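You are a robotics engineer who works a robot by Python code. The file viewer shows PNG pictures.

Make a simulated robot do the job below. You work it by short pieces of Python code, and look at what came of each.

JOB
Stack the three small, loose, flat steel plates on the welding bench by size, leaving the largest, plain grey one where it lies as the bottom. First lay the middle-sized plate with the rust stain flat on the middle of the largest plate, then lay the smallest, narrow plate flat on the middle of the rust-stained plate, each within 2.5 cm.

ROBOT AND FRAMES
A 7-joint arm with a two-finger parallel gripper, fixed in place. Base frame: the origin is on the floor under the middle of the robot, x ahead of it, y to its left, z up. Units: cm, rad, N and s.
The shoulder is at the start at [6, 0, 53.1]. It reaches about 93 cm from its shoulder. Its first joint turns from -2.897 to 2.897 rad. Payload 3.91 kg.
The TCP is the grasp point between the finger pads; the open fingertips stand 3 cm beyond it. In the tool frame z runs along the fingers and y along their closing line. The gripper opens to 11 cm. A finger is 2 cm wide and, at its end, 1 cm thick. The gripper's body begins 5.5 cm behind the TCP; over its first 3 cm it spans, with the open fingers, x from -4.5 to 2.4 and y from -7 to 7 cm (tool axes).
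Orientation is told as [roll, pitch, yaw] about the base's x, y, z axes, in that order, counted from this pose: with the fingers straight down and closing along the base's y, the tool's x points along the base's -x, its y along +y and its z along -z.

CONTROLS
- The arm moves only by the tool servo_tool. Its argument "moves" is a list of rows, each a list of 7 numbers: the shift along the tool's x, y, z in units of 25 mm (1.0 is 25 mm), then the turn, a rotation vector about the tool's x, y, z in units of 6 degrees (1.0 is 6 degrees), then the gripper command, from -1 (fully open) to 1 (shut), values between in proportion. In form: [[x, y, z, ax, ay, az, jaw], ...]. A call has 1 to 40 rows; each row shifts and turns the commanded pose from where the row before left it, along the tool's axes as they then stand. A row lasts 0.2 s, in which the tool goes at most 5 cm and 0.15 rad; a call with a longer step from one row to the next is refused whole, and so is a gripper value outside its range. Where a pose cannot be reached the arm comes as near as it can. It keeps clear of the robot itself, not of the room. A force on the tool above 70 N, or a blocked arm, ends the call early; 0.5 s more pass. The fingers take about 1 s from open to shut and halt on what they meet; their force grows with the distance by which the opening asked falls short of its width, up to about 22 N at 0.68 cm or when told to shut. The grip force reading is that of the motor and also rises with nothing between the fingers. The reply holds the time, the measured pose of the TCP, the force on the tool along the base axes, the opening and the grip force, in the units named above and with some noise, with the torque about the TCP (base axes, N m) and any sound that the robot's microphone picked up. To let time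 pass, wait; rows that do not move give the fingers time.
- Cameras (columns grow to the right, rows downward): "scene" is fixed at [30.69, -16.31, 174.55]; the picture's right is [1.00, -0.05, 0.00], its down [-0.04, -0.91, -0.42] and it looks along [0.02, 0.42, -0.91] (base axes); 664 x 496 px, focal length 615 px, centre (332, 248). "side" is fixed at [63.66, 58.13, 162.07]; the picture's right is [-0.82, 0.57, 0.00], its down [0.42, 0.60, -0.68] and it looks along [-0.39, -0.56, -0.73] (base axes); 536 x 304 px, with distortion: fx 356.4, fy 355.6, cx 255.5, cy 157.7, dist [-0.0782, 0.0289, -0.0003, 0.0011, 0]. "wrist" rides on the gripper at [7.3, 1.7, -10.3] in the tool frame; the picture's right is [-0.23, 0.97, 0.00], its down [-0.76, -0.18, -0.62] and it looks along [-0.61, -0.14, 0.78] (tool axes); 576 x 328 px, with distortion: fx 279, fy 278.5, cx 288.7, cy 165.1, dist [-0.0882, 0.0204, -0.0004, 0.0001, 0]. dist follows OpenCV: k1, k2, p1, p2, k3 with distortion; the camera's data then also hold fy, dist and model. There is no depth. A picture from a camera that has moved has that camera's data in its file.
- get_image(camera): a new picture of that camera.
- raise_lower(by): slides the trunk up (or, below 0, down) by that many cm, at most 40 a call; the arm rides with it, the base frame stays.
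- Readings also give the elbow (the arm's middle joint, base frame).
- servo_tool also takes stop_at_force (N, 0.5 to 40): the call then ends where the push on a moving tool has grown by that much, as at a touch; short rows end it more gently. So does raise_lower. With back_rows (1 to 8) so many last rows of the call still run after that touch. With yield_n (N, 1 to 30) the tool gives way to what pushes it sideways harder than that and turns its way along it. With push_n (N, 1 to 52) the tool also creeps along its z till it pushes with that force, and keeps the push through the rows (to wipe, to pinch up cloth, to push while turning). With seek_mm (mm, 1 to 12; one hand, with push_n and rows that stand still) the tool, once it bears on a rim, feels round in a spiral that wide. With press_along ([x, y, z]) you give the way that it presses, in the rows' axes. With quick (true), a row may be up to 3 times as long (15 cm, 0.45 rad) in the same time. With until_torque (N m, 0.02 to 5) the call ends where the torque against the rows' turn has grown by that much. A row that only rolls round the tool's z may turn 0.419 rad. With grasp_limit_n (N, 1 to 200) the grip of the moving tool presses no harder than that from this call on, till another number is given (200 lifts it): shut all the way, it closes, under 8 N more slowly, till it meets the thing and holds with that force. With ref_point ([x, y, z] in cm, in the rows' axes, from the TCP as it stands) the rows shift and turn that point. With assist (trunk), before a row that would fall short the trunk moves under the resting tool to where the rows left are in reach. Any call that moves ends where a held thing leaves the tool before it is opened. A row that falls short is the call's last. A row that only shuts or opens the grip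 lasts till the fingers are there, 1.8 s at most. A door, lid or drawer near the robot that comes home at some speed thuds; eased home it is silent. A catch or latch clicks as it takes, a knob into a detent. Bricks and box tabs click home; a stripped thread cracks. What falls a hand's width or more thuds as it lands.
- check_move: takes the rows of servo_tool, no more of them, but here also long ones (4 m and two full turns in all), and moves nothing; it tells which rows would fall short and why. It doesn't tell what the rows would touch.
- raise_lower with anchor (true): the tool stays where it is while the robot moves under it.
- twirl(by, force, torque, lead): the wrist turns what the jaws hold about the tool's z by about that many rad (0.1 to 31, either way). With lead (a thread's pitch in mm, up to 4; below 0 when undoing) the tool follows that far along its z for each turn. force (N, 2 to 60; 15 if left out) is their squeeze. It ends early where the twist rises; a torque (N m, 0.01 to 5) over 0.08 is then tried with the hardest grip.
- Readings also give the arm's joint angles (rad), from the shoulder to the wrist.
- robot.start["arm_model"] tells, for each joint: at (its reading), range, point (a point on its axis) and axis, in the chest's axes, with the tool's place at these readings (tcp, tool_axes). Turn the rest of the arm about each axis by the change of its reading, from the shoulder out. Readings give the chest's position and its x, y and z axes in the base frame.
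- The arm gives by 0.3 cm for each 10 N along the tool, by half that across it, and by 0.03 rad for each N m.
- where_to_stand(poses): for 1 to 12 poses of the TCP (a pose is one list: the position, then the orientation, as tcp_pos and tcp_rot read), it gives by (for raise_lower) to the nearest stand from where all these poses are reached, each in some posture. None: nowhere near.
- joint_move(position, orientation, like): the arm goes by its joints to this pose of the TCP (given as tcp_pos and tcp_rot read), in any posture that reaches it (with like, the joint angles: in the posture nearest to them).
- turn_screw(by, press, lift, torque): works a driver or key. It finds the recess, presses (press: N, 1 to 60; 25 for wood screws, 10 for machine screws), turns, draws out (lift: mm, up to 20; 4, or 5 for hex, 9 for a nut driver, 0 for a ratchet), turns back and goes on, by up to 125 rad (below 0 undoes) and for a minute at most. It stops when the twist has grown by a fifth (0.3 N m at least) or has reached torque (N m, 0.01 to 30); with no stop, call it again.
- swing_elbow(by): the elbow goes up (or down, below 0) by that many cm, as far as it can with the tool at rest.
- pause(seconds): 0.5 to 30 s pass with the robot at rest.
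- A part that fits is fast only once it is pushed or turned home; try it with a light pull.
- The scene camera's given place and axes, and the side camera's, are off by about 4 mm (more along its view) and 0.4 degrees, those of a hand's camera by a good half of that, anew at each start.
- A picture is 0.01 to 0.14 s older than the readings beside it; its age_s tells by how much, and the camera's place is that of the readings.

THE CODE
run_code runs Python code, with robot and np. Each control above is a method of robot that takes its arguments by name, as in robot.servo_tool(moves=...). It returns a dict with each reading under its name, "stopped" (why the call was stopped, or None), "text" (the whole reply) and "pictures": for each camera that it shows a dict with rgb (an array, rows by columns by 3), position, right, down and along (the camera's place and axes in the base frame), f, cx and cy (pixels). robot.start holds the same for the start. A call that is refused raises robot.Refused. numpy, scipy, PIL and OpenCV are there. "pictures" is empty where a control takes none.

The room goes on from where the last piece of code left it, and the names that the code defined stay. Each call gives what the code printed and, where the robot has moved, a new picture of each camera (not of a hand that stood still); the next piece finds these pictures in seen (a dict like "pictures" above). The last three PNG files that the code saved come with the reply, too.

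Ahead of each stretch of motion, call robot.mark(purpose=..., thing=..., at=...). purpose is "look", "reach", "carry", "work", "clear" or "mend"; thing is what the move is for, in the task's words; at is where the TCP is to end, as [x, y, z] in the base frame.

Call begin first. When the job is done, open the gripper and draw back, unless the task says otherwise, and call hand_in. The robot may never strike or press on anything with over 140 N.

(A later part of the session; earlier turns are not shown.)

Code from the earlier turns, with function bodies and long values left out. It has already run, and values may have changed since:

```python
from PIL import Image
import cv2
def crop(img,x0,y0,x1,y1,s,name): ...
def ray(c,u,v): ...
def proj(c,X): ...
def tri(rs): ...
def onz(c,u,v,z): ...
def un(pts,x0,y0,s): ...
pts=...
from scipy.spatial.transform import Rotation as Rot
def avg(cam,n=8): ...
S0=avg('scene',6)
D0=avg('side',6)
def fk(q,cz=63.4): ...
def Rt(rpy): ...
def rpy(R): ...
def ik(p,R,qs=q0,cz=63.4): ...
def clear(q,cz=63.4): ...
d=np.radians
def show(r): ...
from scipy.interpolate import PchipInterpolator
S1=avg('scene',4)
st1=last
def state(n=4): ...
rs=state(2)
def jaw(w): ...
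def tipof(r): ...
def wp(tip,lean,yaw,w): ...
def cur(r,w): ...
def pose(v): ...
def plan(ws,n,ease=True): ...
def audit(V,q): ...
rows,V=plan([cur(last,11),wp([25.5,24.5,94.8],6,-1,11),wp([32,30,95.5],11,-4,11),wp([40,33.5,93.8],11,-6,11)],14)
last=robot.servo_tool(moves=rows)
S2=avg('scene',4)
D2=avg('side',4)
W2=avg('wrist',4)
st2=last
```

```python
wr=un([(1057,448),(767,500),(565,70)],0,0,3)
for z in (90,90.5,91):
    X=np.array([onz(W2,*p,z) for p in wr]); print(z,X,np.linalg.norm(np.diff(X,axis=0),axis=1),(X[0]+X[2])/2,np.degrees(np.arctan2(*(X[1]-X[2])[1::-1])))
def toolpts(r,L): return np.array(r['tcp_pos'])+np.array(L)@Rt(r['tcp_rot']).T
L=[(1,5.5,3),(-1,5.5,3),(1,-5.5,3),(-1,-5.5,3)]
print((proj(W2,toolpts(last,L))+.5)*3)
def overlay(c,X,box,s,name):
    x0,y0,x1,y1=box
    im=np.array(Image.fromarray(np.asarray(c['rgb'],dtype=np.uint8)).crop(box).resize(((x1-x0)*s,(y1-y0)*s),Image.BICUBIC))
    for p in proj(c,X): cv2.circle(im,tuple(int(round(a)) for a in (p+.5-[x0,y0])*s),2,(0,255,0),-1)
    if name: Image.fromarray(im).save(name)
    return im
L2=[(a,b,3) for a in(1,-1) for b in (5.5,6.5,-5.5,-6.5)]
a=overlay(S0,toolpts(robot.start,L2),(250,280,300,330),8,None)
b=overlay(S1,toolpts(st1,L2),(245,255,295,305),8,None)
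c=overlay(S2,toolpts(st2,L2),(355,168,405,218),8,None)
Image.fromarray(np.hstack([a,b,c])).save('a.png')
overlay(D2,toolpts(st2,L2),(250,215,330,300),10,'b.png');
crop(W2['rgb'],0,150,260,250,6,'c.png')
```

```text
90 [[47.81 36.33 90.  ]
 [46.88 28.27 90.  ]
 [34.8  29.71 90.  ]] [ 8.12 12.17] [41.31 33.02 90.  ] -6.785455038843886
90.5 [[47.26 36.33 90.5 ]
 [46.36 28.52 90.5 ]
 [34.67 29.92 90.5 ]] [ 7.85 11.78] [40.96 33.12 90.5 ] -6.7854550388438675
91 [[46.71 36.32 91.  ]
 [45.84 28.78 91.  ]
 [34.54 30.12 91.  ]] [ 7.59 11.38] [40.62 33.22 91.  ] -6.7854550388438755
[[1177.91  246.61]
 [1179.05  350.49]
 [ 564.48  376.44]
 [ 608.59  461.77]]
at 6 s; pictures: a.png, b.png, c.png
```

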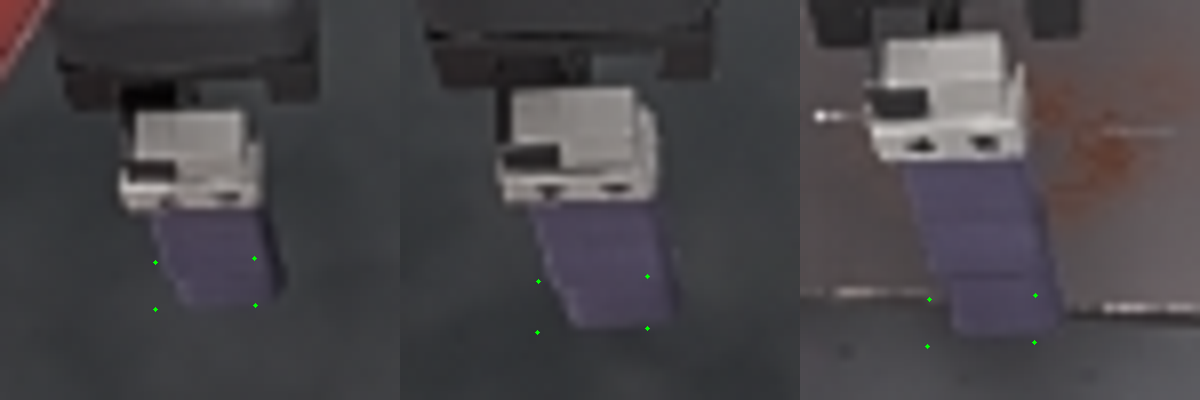

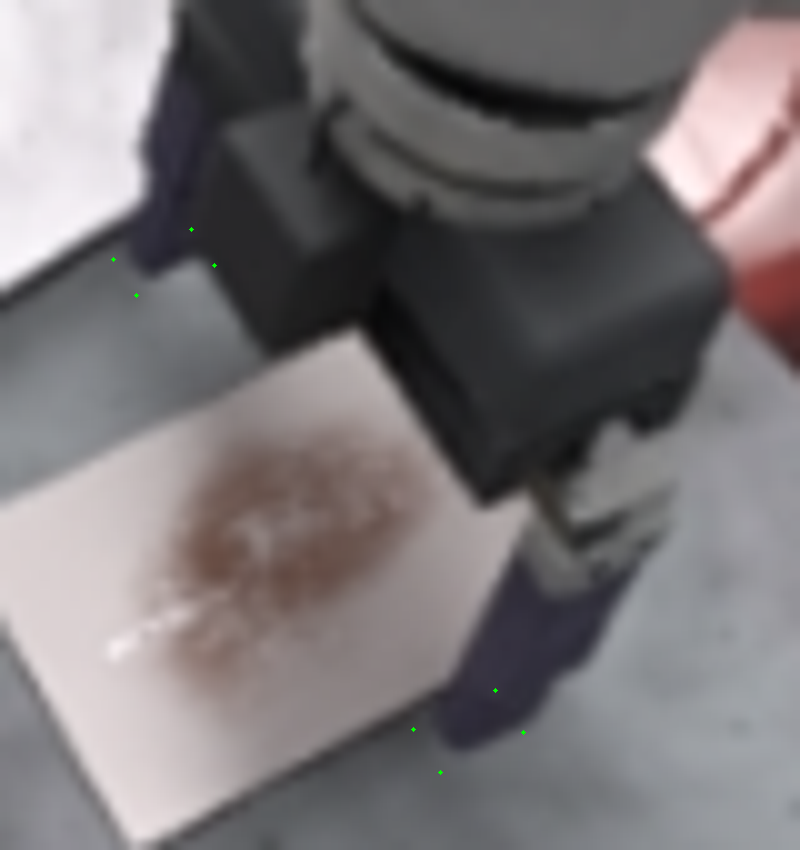

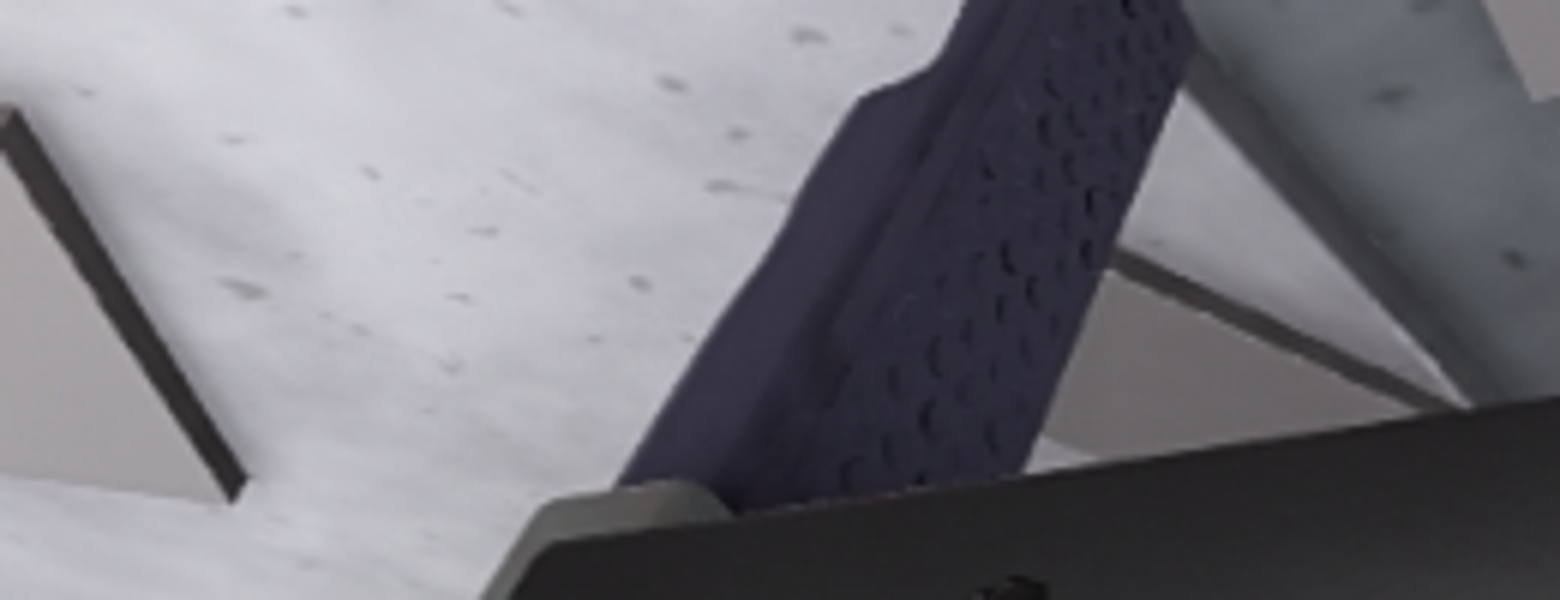

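```python
# thickness from the wrist picture
def thick(c,top,bot,z):
    X=onz(c,*top,z); ts=np.linspace(0,2,201); e=[np.linalg.norm(proj(c,X-[0,0,t])[0]-bot) for t in ts]; return X,ts[np.argmin(e)],min(e)
print(thick(W2,*un([(231,503),(249,478)],0,150,6),91.6))
r1,V1=plan([cur(last,11),wp([40.9,33.25,92.3],9.7,-6.4,10.2),wp([41.1,33.2,90.9],9,-6.5,9.6)],7)
r2,V2=plan([V1[-1],wp([41.1,33.2,89.5],9,-6.5,9.6)],14,ease=False)
print(robot.check_move(moves=r1+r2)['text'])
robot.mark(purpose='reach',thing='rust-stained plate',at=[40.6,33.2,93.2])
last=robot.servo_tool(moves=r1+r2,stop_at_force=3); print(last['text']); print(tipof(last))
```

```text
(array([46.6 ,  2.93, 91.6 ]), np.float64(0.53), np.float64(0.5879985630179041))
every row is in reach
clock: 9.7
tcp_pos: [40.44, 33.29, 93.06]
tcp_rot: [-0.001, -0.164, -0.106]
force: [-0.7, -0.1, 0.2]
ft_torque: [-0.03, -0.01, 0.01]
width: 9.71
gripper_force: 0.2
joint angles: [-0.913, 0.291, -0.141, 0.934, -0.087, 1.812, 0.86]
elbow: [15.11, 11.08, 98.12]
joints allow a turn about the tool's z of: [2.269, -4.014]
trunk travel left (down, up): [-18.9, 0.1]
chest position: [0.03, 0.31, 63.42]
chest axes: [[1.0, 0.0, -0.0012], [0.0, 1.0, -0.0029], [0.0012, 0.0029, 1.0]]
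stopped in row 18: the force on the tool changed by as much as was asked; the commanded pose now lies on the row's line, as far along as the tool got
[40.93 33.24 90.1 ]
at 10 s; pictures: scene, wrist, side
```

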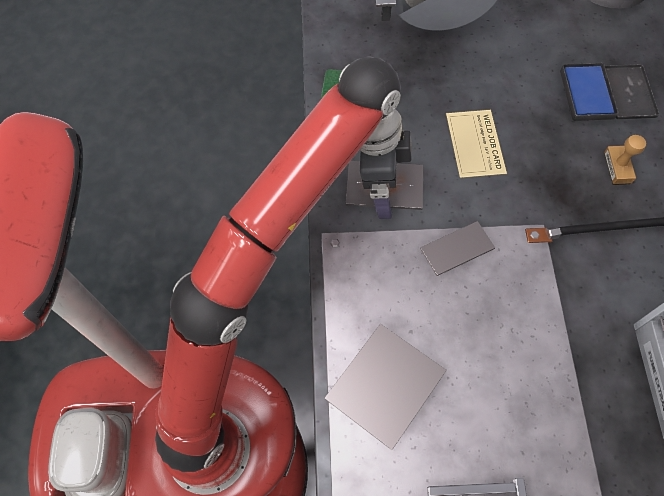

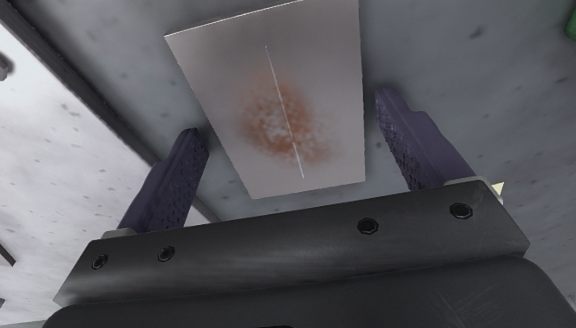

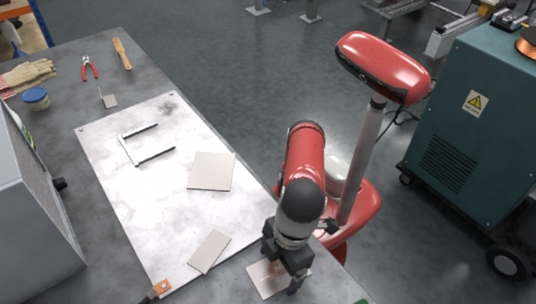

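```python
W3=avg('wrist',4); S3=avg('scene',4); st3=last
crop(W3['rgb'],130,0,450,220,4,'a.png')
crop(S3['rgb'],335,150,435,230,10,'b.png')
X=np.array([onz(W3,*p,90.45) for p in [(364.3,180.7),(251.5,199),(164,34.5)]]); print(X,np.linalg.norm(np.diff(X,axis=0),axis=1),(X[0]+X[2])/2)
```

```text
[[47.44 36.32 90.45]
 [46.51 28.38 90.45]
 [34.57 29.86 90.45]] [ 8.   12.03] [41.01 33.09 90.45]
at 10 s; pictures: a.png, b.png
```

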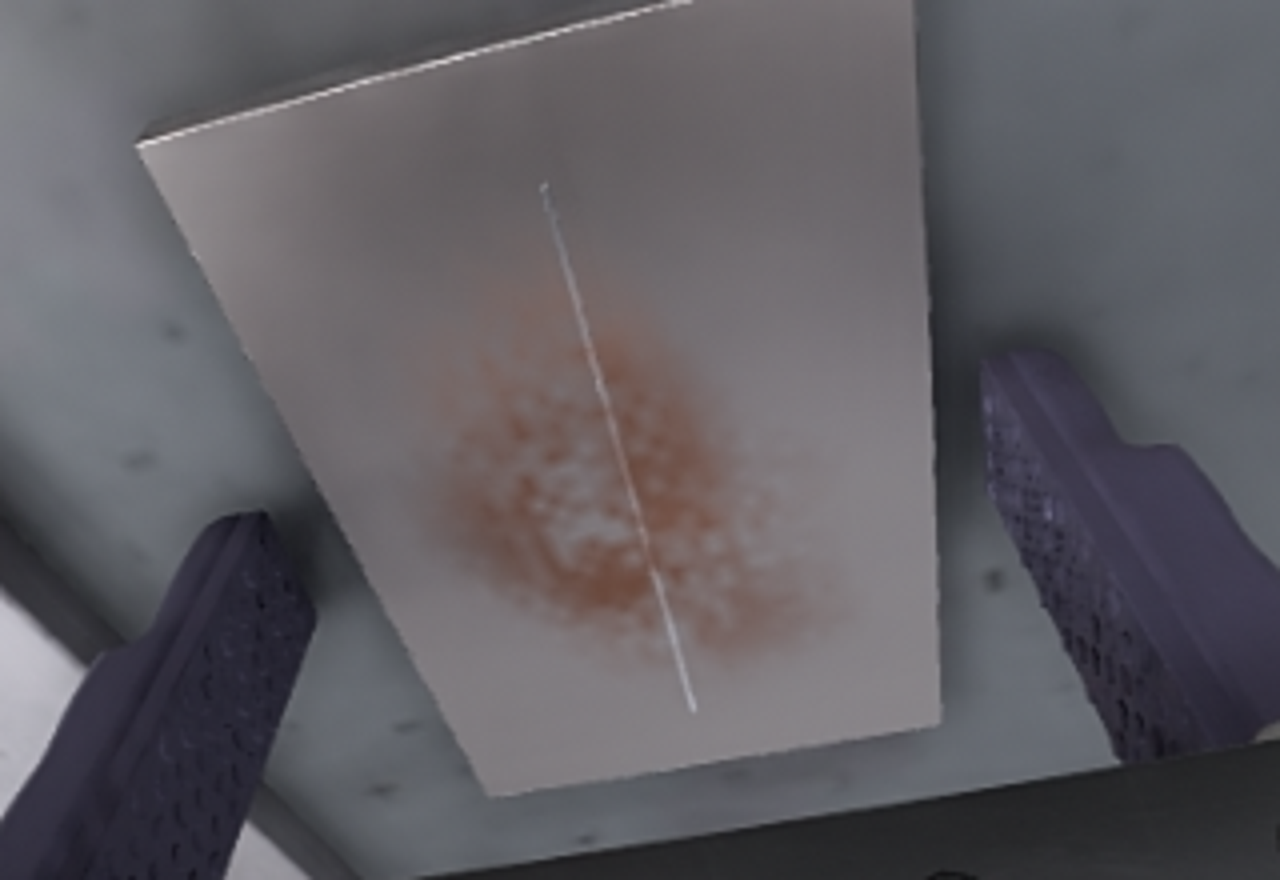

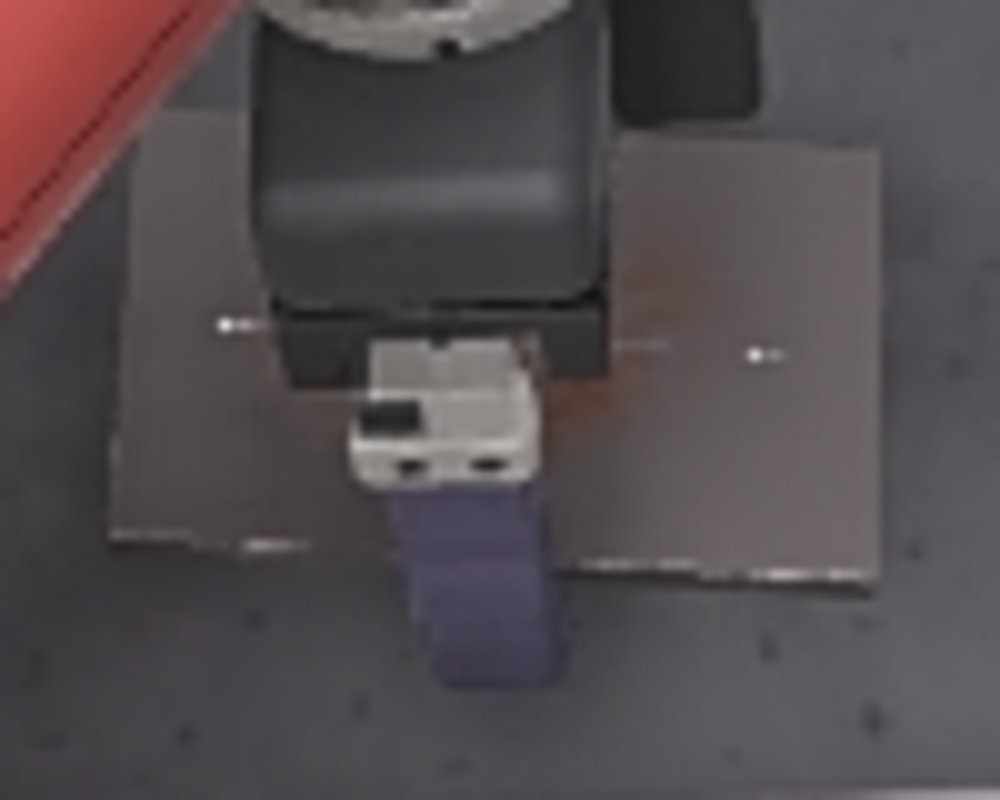

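```python
last=robot.servo_tool(moves=[[0,0,0,0,0,0,1]]); print(last['text']); print(tipof(last)); g1=last
W4=avg('wrist',3)
```

```text
clock: 10.8
tcp_pos: [40.43, 33.31, 93.08]
tcp_rot: [-0.003, -0.162, -0.106]
force: [-0.4, -0.2, 0.6]
mean force: [-0.11, -0.05, -0.27]
ft_torque: [0.12, -0.04, 0.0]
width: 7.99
gripper_force: 22.1
joint angles: [-0.913, 0.293, -0.141, 0.932, -0.087, 1.813, 0.86]
elbow: [15.11, 11.08, 98.12]
joints allow a turn about the tool's z of: [2.269, -4.014]
trunk travel left (down, up): [-18.9, 0.1]
chest position: [0.03, 0.31, 63.42]
chest axes: [[1.0, 0.0, -0.0013], [0.0, 1.0, -0.0029], [0.0013, 0.0029, 1.0]]
[40.91 33.25 90.12]
at 11 s; pictures: scene, wrist, side
```

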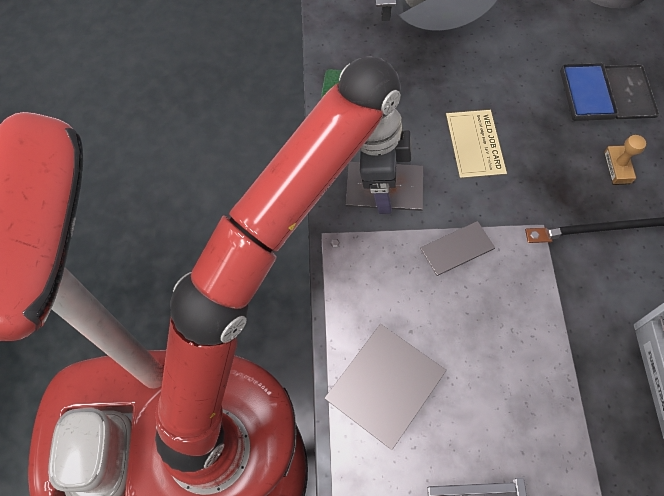

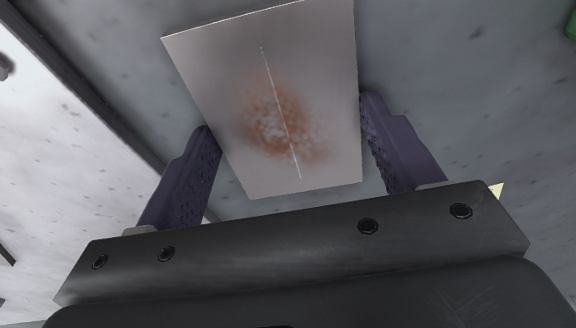

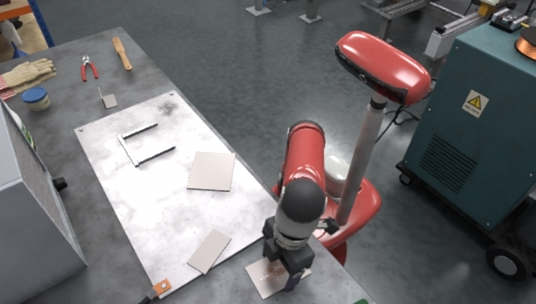

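```python
LEAN=9.3
a=wp(tipof(last),LEAN,-6.1,0)
rows,V=plan([a,wp([40.85,33.1,91.2],LEAN,-6.1,0),wp([40.4,31.8,92.8],LEAN,-6.1,0)],6)
print(robot.check_move(moves=rows)['text'])
robot.mark(purpose='carry',thing='rust-stained plate',at=[38.1,1.1,94.8])
last=robot.servo_tool(moves=rows); print(last['text']); print(tipof(last)); cmd=V[-1].copy()
W5=avg('wrist',3); st5=last
crop(W5['rgb'],0,0,576,328,3,'a.png')
```

```text
every row is in reach
clock: 12.4
tcp_pos: [40.08, 31.93, 95.87]
tcp_rot: [-0.001, -0.16, -0.106]
force: [-0.3, 0.5, -3.9]
ft_torque: [0.0, 0.01, 0.0]
width: 7.99
gripper_force: 22.4
joint angles: [-0.894, 0.298, -0.143, 0.833, -0.086, 1.906, 0.834]
elbow: [15.66, 11.12, 98.25]
joints allow a turn about the tool's z of: [2.269, -4.014]
trunk travel left (down, up): [-18.9, 0.1]
chest position: [0.05, 0.32, 63.42]
chest axes: [[1.0, 0.0, -0.0016], [0.0, 1.0, -0.0031], [0.0016, 0.0031, 1.0]]
[40.55 31.88 92.91]
at 12 s; pictures: scene, wrist, side, a.png
```

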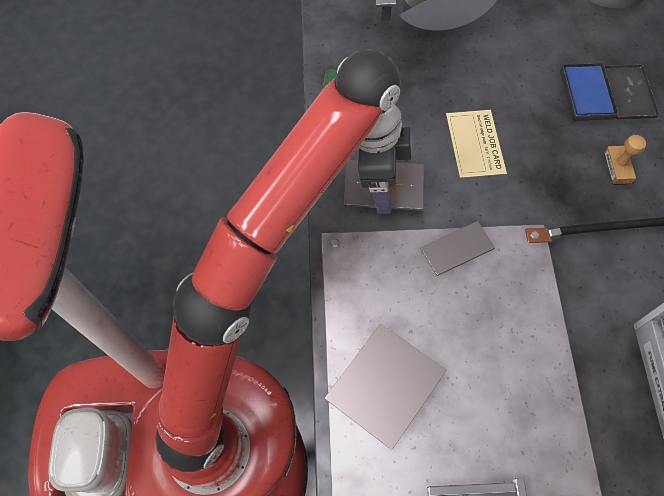

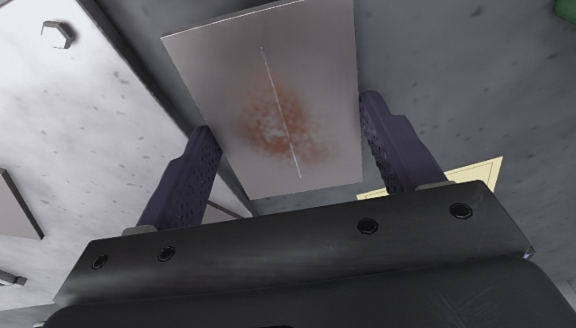

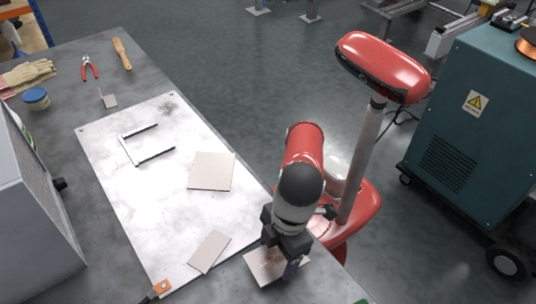

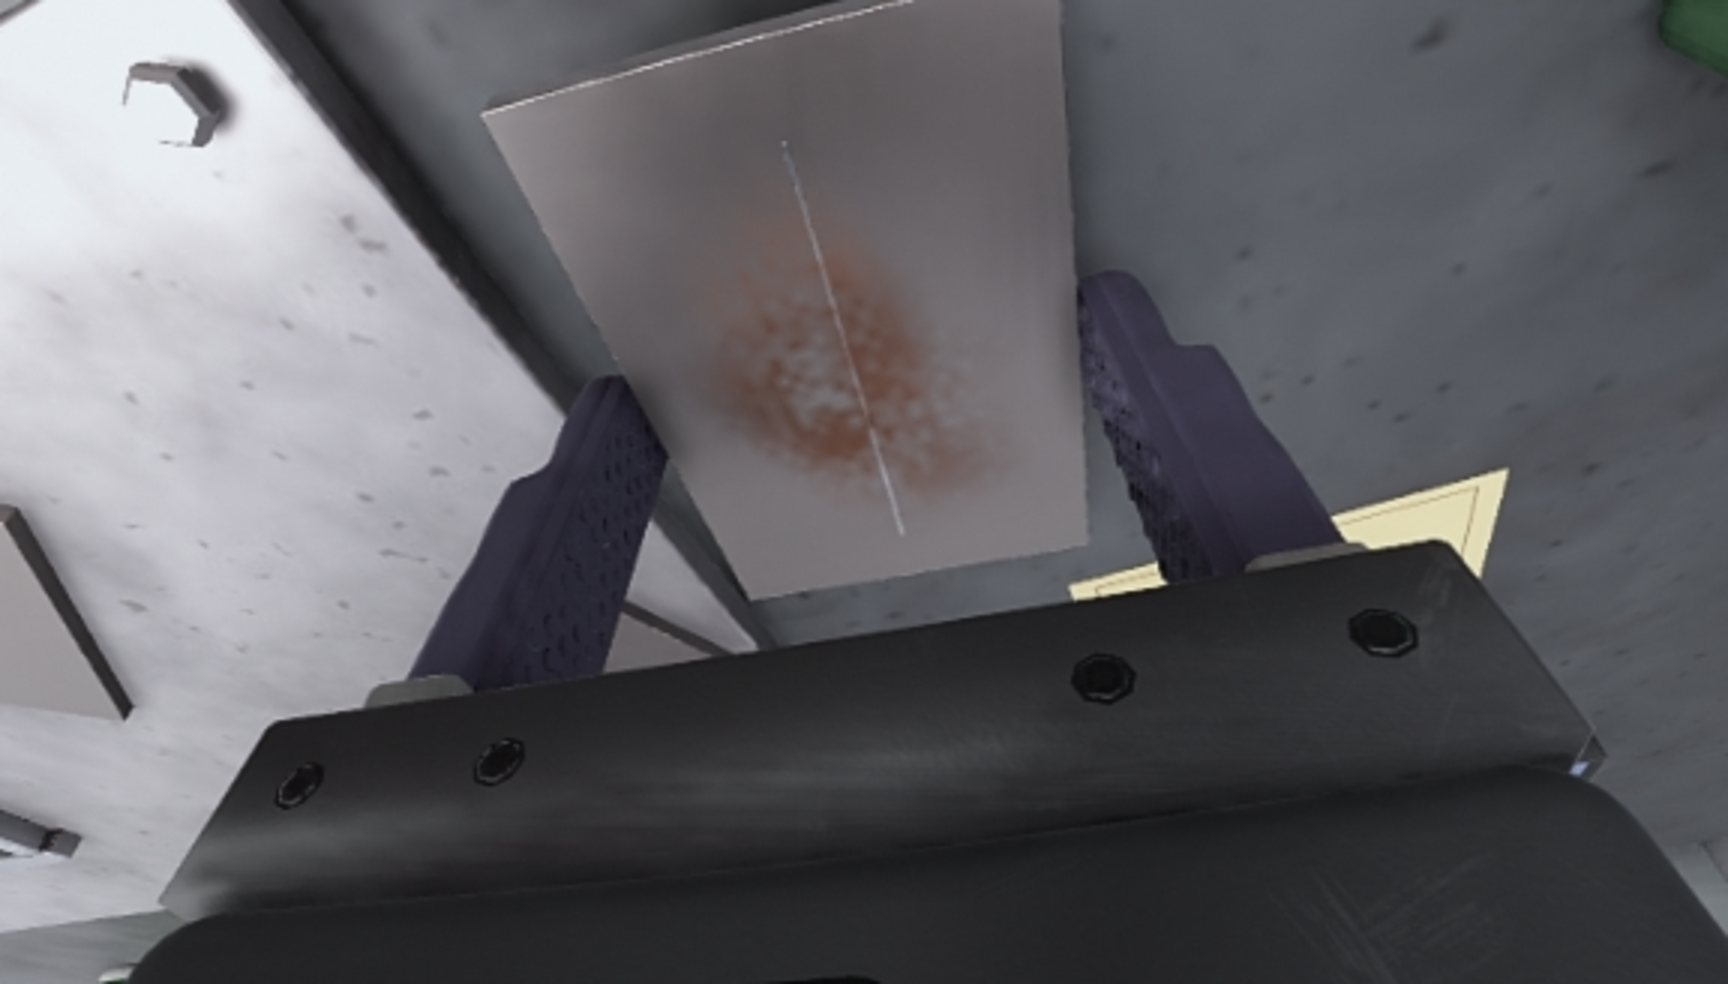

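```python
for k,z in (('rust',90.45),('small',91.55),('large',91.7)):
    X=np.array([onz(S0,*p,z) for p in pts[k][0]]); E=np.roll(X,-1,0)-X
    Y=np.array([onz(D0,*p,z) for p in pts[k][1]])
    print(k,X.mean(0),np.linalg.norm(E,axis=1),np.degrees(np.arctan2(E[:,1],E[:,0]))%90,Y.mean(0))
rows,V=plan([cmd,wp([39.3,25,93.9],LEAN,4,0),wp([38.5,9,94.0],LEAN,38,0),wp([38.3,1.4,93.0],LEAN,50.5,0)],18)
audit(V[::3],last['joint angles'])
c=robot.check_move(moves=rows)['text']; print(c)
if c.startswith('every row'):
    last=robot.servo_tool(moves=rows); print(last['text']); print(tipof(last)); cmd=V[-1].copy()
    W6=avg('wrist',3); S6=avg('scene',3); st6=last
    crop(W6['rgb'],0,0,576,328,3,'a.png')
```

```text
rust [41.37 33.52 90.45] [11.89  7.86 11.91  7.85] [83.49 83.   83.46 82.85] [40.43 33.31 90.45]
small [51.16 21.42 91.55] [9.99 4.99 9.85 4.85] [24.23 22.95 23.46 24.51] [50.23 21.27 91.55]
large [38.78  1.68 91.7 ] [11.01 13.05 10.93 12.97] [50.63 50.26 50.17 50.62] [38.04  1.41 91.7 ]
[40.4 31.8 92.8] [ 0.  -9.3 -6.1] e 0.00 cl 13.6 [-0.89  0.3  -0.14  0.83 -0.09  1.9   0.84]
[39.76 28.4  93.51] [ 0.   -9.3  -1.39] e 0.00 cl 15.5 [-0.86  0.21 -0.15  0.95 -0.08  1.87  0.72]
[39.14 22.89 93.93] [ 0.   -9.3   7.89] e 0.00 cl 17.5 [-0.81  0.07 -0.18  1.11 -0.07  1.82  0.47]
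[38.78 16.59 93.98] [ 0.  -9.3 21.7] e 0.00 cl 18.8 [-0.75 -0.04 -0.26  1.23 -0.03  1.79  0.11]
[38.54 10.28 94.  ] [ 0.   -9.3  35.57] e 0.00 cl 19.3 [-0.71 -0.11 -0.37  1.3   0.    1.79 -0.28]
[38.38  4.77 93.59] [ 0.   -9.3  45.25] e 0.00 cl 19.3 [-0.68 -0.15 -0.49  1.34  0.02  1.8  -0.59]
[38.3  1.4 93. ] [ 0.  -9.3 50.5] e 0.00 cl 19.1 [-0.66 -0.17 -0.57  1.36  0.03  1.81 -0.77]
every row is in reach
clock: 16.4
tcp_pos: [37.94, 1.0, 95.92]
tcp_rot: [0.003, -0.162, 0.874]
force: [0.1, 0.4, -3.9]
ft_torque: [0.0, -0.02, 0.02]
width: 7.99
gripper_force: 22.1
joint angles: [-0.567, -0.164, -0.49, 1.367, 0.044, 1.808, -0.785]
elbow: [4.66, -3.12, 100.98]
joints allow a turn about the tool's z of: [3.84, -2.967]
trunk travel left (down, up): [-18.9, 0.1]
chest position: [0.04, 0.06, 63.44]
chest axes: [[1.0, 0.0, -0.001], [0.0, 1.0, -0.0009], [0.001, 0.0009, 1.0]]
[38.24  1.38 92.96]
at 16 s; pictures: scene, wrist, side, a.png
```

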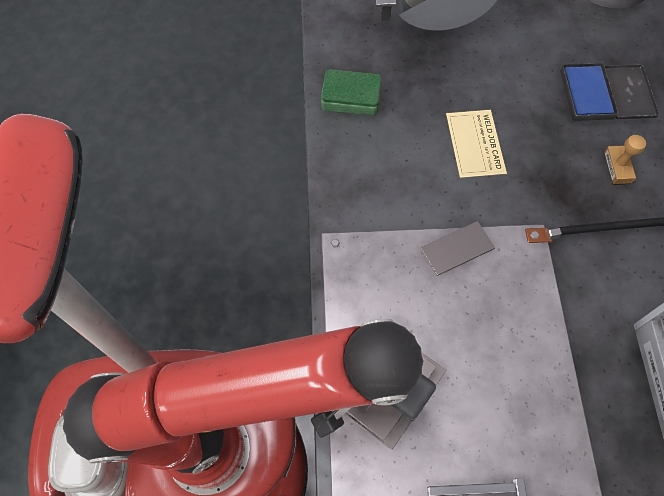

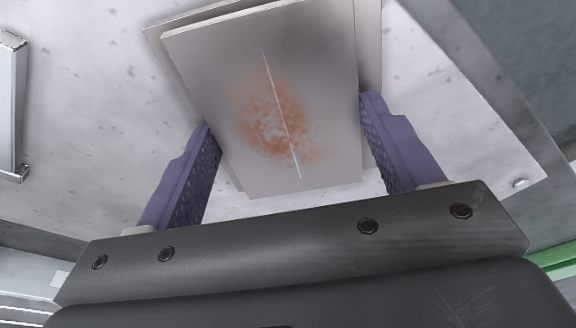

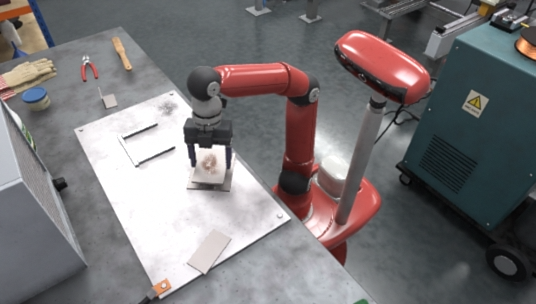

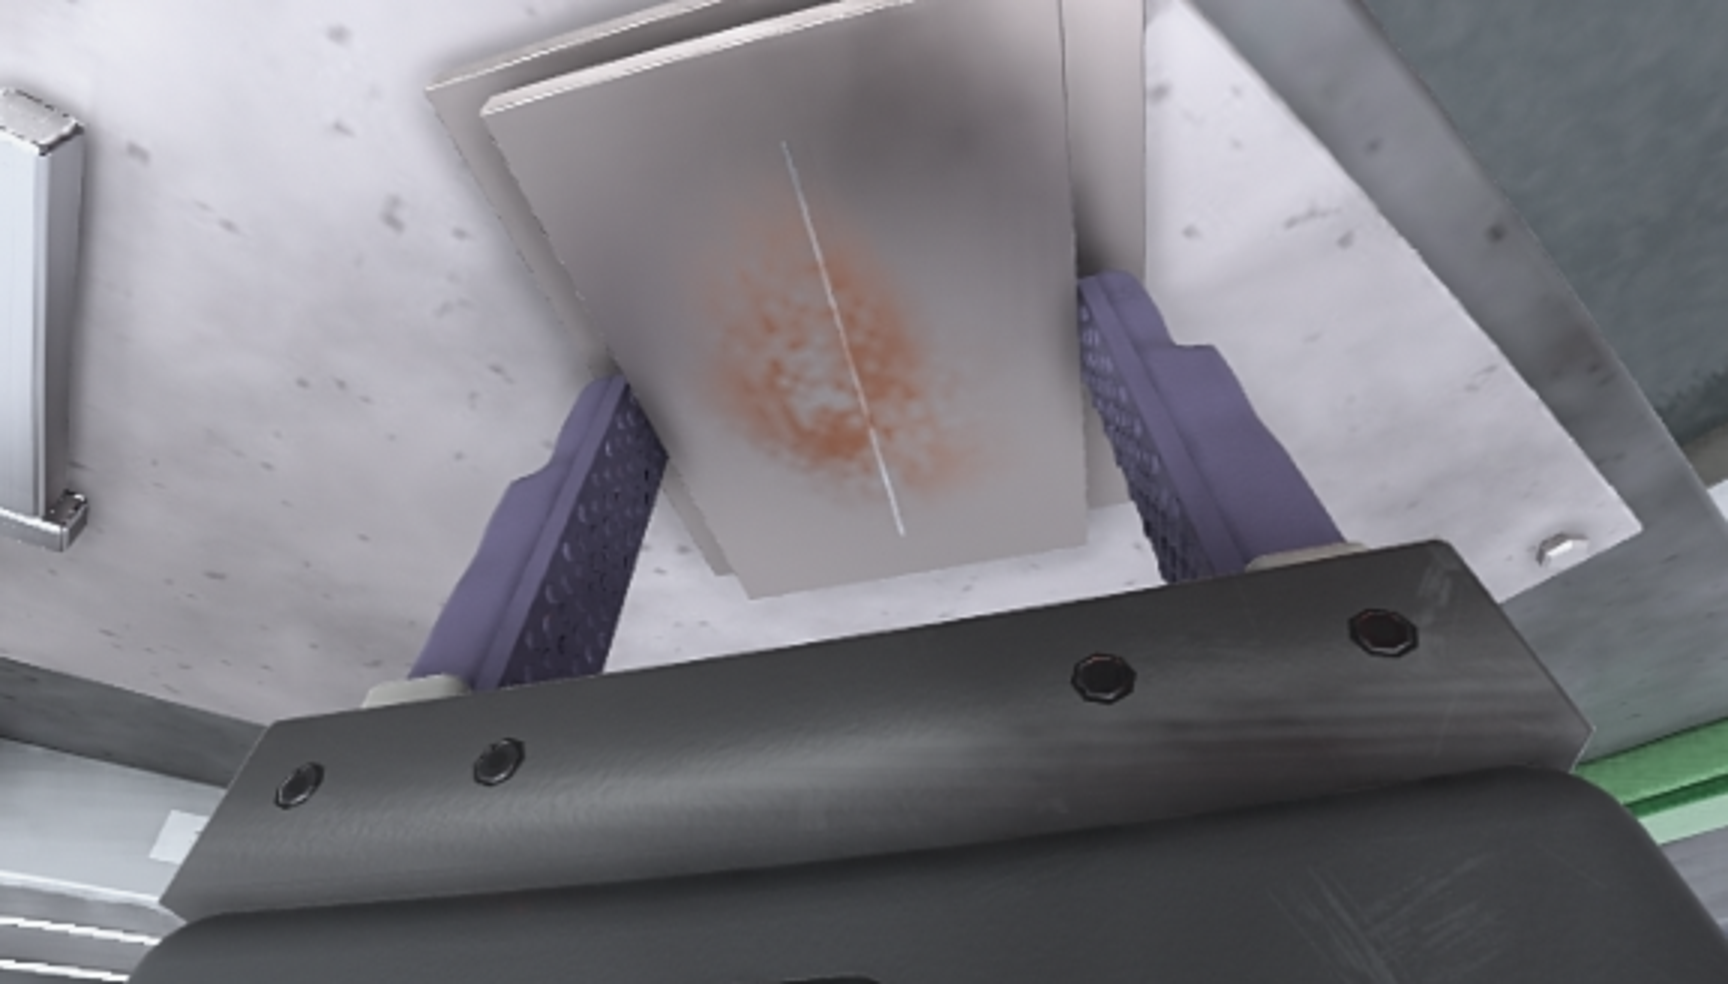

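```python
u=np.array([np.cos(d(50.4)),np.sin(d(50.4)),0]); v=np.array([-u[1],u[0],0]); T=tipof(last)
for z in (91.5,91.7):
    X=np.array([onz(W6,*p,z) for p in un([(426,91),(717,577),(1144,100),(1120,505)],0,0,3)]); print(z,np.c_[(X-T)@u,(X-T)@v])
X=np.array([onz(W6,*p,T[2]+0.35) for p in un([(482,114),(749,600),(1066,100),(1088,544)],0,0,3)]); print(np.c_[(X-T)@u,(X-T)@v])
```

```text
91.5 [[-6.05 -5.67]
 [ 6.91 -5.72]
 [-3.05  5.28]
 [ 6.93  4.71]]
91.7 [[-6.1  -5.56]
 [ 6.66 -5.61]
 [-3.14  5.22]
 [ 6.69  4.66]]
[[-6.01 -4.11]
 [ 5.75 -4.33]
 [-4.15  3.71]
 [ 5.87  3.57]]
at 16 s; pictures: none, as the robot has not moved
```

```python
a=cur(last,0); a[3]=0
r1,V1=plan([a,wp([38.4,1.7,92.3],LEAN,50.6,0)],3)
r2,V2=plan([V1[-1],wp([38.4,1.7,91.1],LEAN,50.6,0)],12,ease=False)
last=robot.servo_tool(moves=r1+r2,stop_at_force=4); print(last['text']); print(tipof(last))
```

```text
clock: 18.9
tcp_pos: [37.99, 1.4, 94.99]
tcp_rot: [-0.001, -0.16, 0.884]
force: [0.8, -2.1, -4.1]
ft_torque: [0.03, 0.03, -0.01]
width: 7.99
gripper_force: 22.0
joint angles: [-0.569, -0.176, -0.476, 1.408, 0.035, 1.773, -0.78]
elbow: [4.16, -3.11, 100.72]
joints allow a turn about the tool's z of: [3.84, -2.967]
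trunk travel left (down, up): [-18.9, 0.1]
chest position: [0.04, 0.07, 63.44]
chest axes: [[1.0, 0.0, -0.0009], [0.0, 1.0, -0.0009], [0.0009, 0.0009, 1.0]]
stopped in row 10: the force on the tool changed by as much as was asked; the commanded pose now lies on the row's line, as far along as the tool got
[38.3   1.77 92.03]
at 19 s; pictures: scene, wrist, side
```

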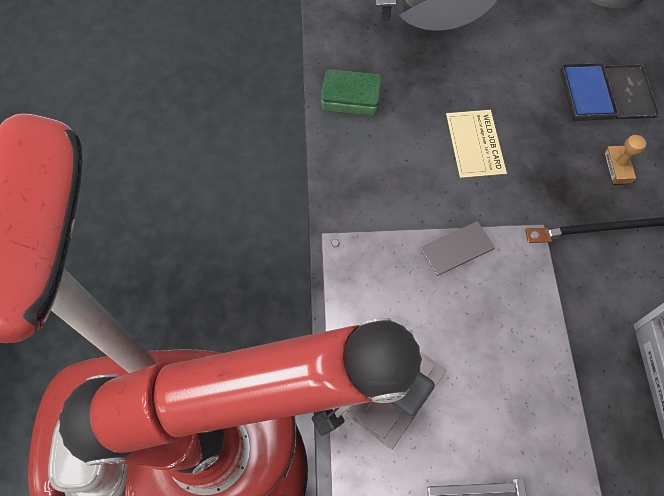

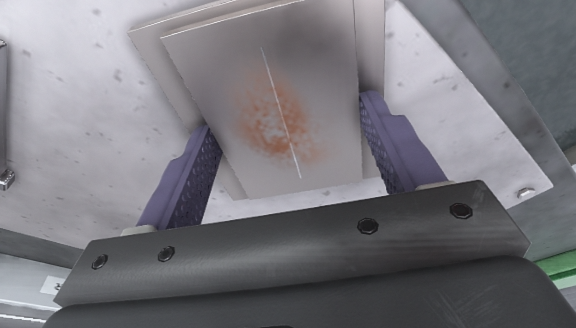

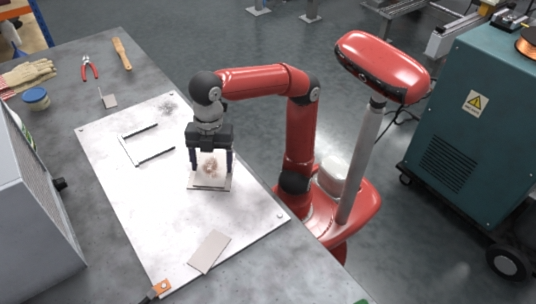

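```python
dn=Rt(last['tcp_rot']).T@np.array([0,0,-0.12])/2.5
last=robot.servo_tool(moves=[[*map(float,dn),0,0,0,1]]); print(last['text']); print(tipof(last))
```

```text
clock: 19.2
tcp_pos: [38.03, 1.4, 94.98]
tcp_rot: [-0.003, -0.163, 0.886]
force: [-0.9, -0.8, -2.8]
ft_torque: [0.11, 0.0, 0.01]
width: 7.99
gripper_force: 21.7
joint angles: [-0.569, -0.175, -0.478, 1.41, 0.035, 1.772, -0.784]
elbow: [4.16, -3.11, 100.72]
joints allow a turn about the tool's z of: [3.84, -2.967]
trunk travel left (down, up): [-18.9, 0.1]
chest position: [0.02, 0.07, 63.45]
chest axes: [[1.0, 0.0, -0.0007], [0.0, 1.0, -0.0009], [0.0007, 0.0009, 1.0]]
[38.34  1.77 92.02]
at 19 s; pictures: scene, wrist, side
```

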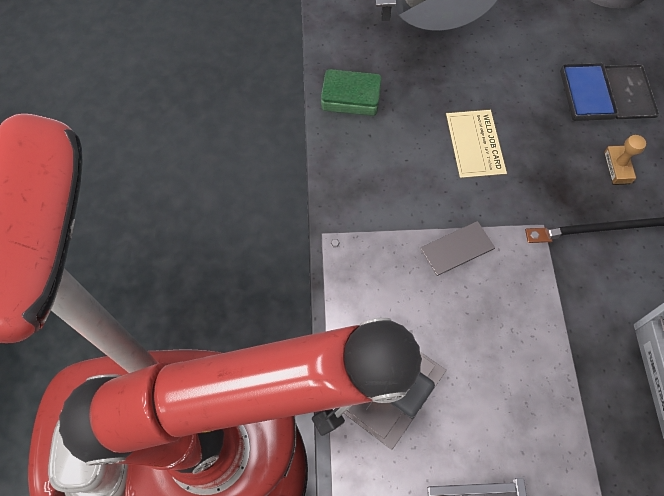

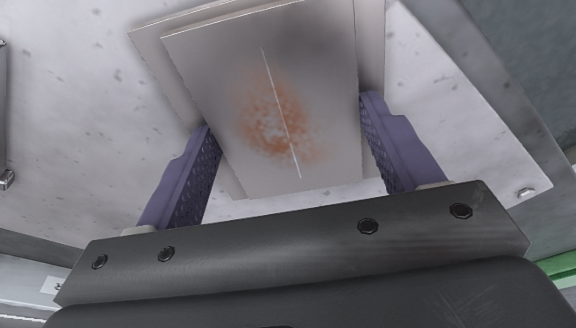

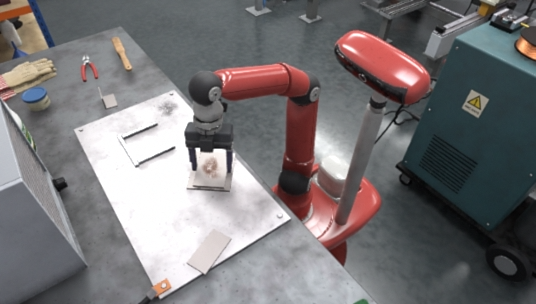

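```python
a=cur(last,9.2)
rows,V=plan([a,wp([38.45,1.95,93.6],LEAN,50.6,9.2),wp([40.3,5.0,94.8],10,46.5,9.0),wp([46.5,16.0,94.7],11.5,29,7.6),wp([50.0,20.7,93.6],11.5,23.8,7.2)],15)
audit(V[::2],last['joint angles']); audit(V[-1:],last['joint angles'])
c=robot.check_move(moves=rows)['text']; print(c)
if c.startswith('every row'):
    robot.mark(purpose='clear',thing='rust-stained plate',at=[38.0,1.4,95.0])
    last=robot.servo_tool(moves=[[0,0,0,0,0,0,jaw(9.2)]]); print(last['text'])
    if last['width']>8.7:
        robot.mark(purpose='reach',thing='smallest, narrow plate',at=[50.4,20.9,94.3])
        last=robot.servo_tool(moves=rows); print(last['text']); print(tipof(last)); cmd=V[-1].copy()
        W7=avg('wrist',3); S7=avg('scene',3); st7=last
        crop(W7['rgb'],0,0,576,328,3,'a.png')
```

```text
[38.34  1.77 92.02] [-0.17 -9.34 50.76] e 0.00 cl 18.7 [-0.57 -0.17 -0.48  1.4   0.04  1.77 -0.78]
[38.56  2.13 93.87] [ 0.   -9.33 50.39] e 0.00 cl 19.3 [-0.57 -0.14 -0.49  1.32  0.05  1.83 -0.78]
[40.23  4.87 94.8 ] [ 0.   -9.98 46.68] e 0.00 cl 18.9 [-0.58 -0.08 -0.46  1.24  0.08  1.84 -0.67]
[42.03  8.1  94.79] [  0.   -10.58  41.61] e 0.00 cl 18.0 [-0.61 -0.02 -0.43  1.19  0.09  1.81 -0.52]
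[43.93 11.65 94.77] [  0.   -11.17  35.58] e 0.00 cl 17.0 [-0.64  0.04 -0.41  1.12  0.09  1.8  -0.36]
[45.92 15.09 94.72] [  0.   -11.48  30.22] e 0.00 cl 15.5 [-0.67  0.13 -0.4   1.03  0.1   1.8  -0.22]
[47.91 18.01 94.41] [  0.   -11.5   26.59] e 0.00 cl 13.6 [-0.68  0.22 -0.4   0.92  0.12  1.82 -0.13]
[49.51 20.08 93.79] [  0.  -11.5  24.4] e 0.00 cl 11.8 [-0.68  0.29 -0.4   0.84  0.14  1.83 -0.07]
[50.  20.7 93.6] [  0.  -11.5  23.8] e 0.00 cl 11.2 [-0.71  0.32 -0.45  0.82  0.17  1.83 -0.07]
every row is in reach
clock: 19.7
tcp_pos: [37.98, 1.35, 94.96]
tcp_rot: [-0.001, -0.163, 0.886]
force: [0.4, -0.7, 3.8]
mean force: [0.65, -0.49, 1.38]
ft_torque: [0.03, 0.03, 0.03]
width: 9.16
gripper_force: 0.0
joint angles: [-0.569, -0.176, -0.478, 1.412, 0.037, 1.772, -0.784]
elbow: [4.16, -3.11, 100.72]
joints allow a turn about the tool's z of: [3.84, -2.967]
trunk travel left (down, up): [-18.9, 0.1]
chest position: [0.01, 0.06, 63.45]
chest axes: [[1.0, 0.0, -0.0005], [0.0, 1.0, -0.0008], [0.0005, 0.0008, 1.0]]
clock: 23.2
tcp_pos: [49.44, 20.35, 96.4]
tcp_rot: [0.002, -0.201, 0.417]
force: [-1.1, 0.4, 0.2]
ft_torque: [-0.01, 0.0, -0.02]
width: 7.3
gripper_force: 0.1
joint angles: [-0.649, 0.291, -0.346, 0.848, 0.122, 1.813, -0.049]
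elbow: [18.13, 7.53, 98.36]
joints allow a turn about the tool's z of: [3.142, -2.967]
trunk travel left (down, up): [-18.9, 0.1]
chest position: [0.14, 0.17, 63.44]
chest axes: [[1.0, 0.0, -0.0017], [0.0, 1.0, -0.0021], [0.0017, 0.0021, 1.0]]
[49.99 20.6  93.46]
at 23 s; pictures: scene, wrist, side, a.png
```

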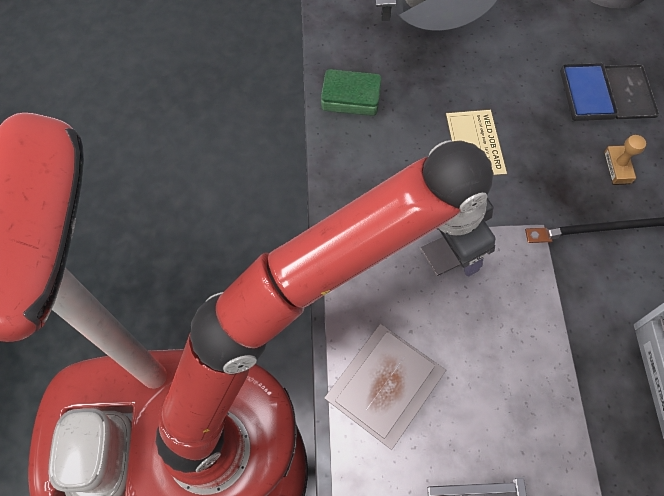

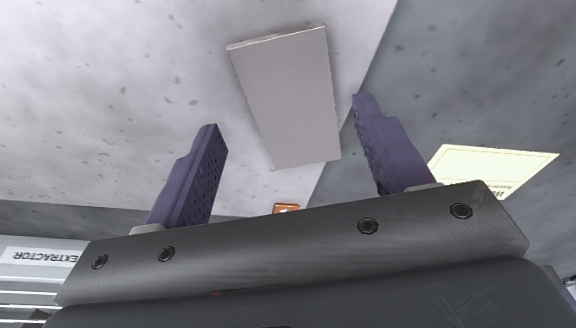

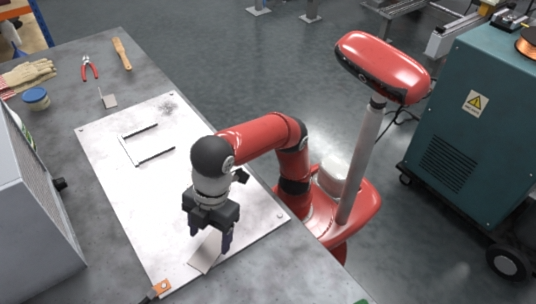

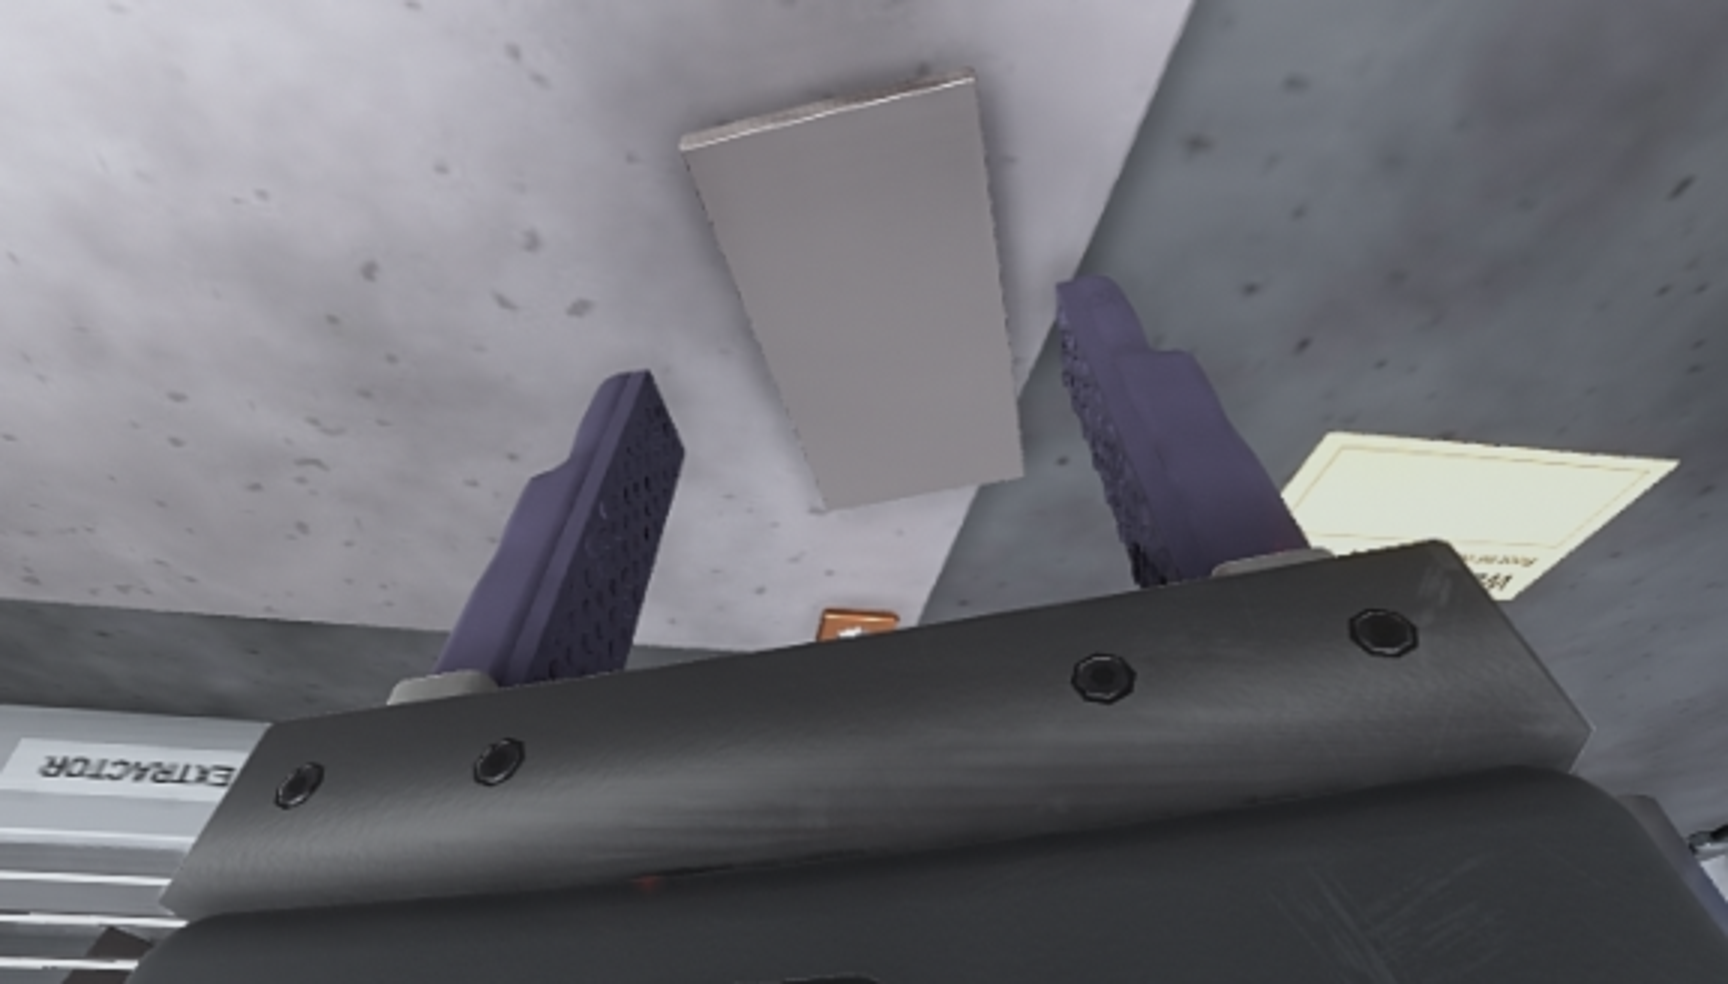

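```python
for z in (91.55,91.7,91.85):
    X=np.array([onz(W7,*p,z) for p in un([(974,78),(1023,476),(828,510),(681,149)],0,0,3)]); E=np.roll(X,-1,0)-X
    print(z,X.mean(0),np.linalg.norm(E,axis=1),np.degrees(np.arctan2(E[:,1],E[:,0]))%90)
print([onz(W7,*p,91.2) for p in un([(1193,0),(1077,272),(920,620)],0,0,3)])
crop(S7['rgb'],310,310,470,460,6,'b.png')
```

```text
91.55 [50.78 21.21 91.55] [9.77 4.86 9.73 4.87] [23.45 23.18 23.5  23.63]
91.7 [50.66 21.17 91.7 ] [9.66 4.81 9.62 4.82] [23.45 23.18 23.5  23.63]
91.85 [50.55 21.14 91.85] [9.55 4.75 9.51 4.76] [23.45 23.18 23.5  23.63]
[array([43.64, 24.6 , 91.2 ]), array([48.74, 24.65, 91.2 ]), array([61.51, 24.61, 91.2 ])]
at 23 s; pictures: b.png
```

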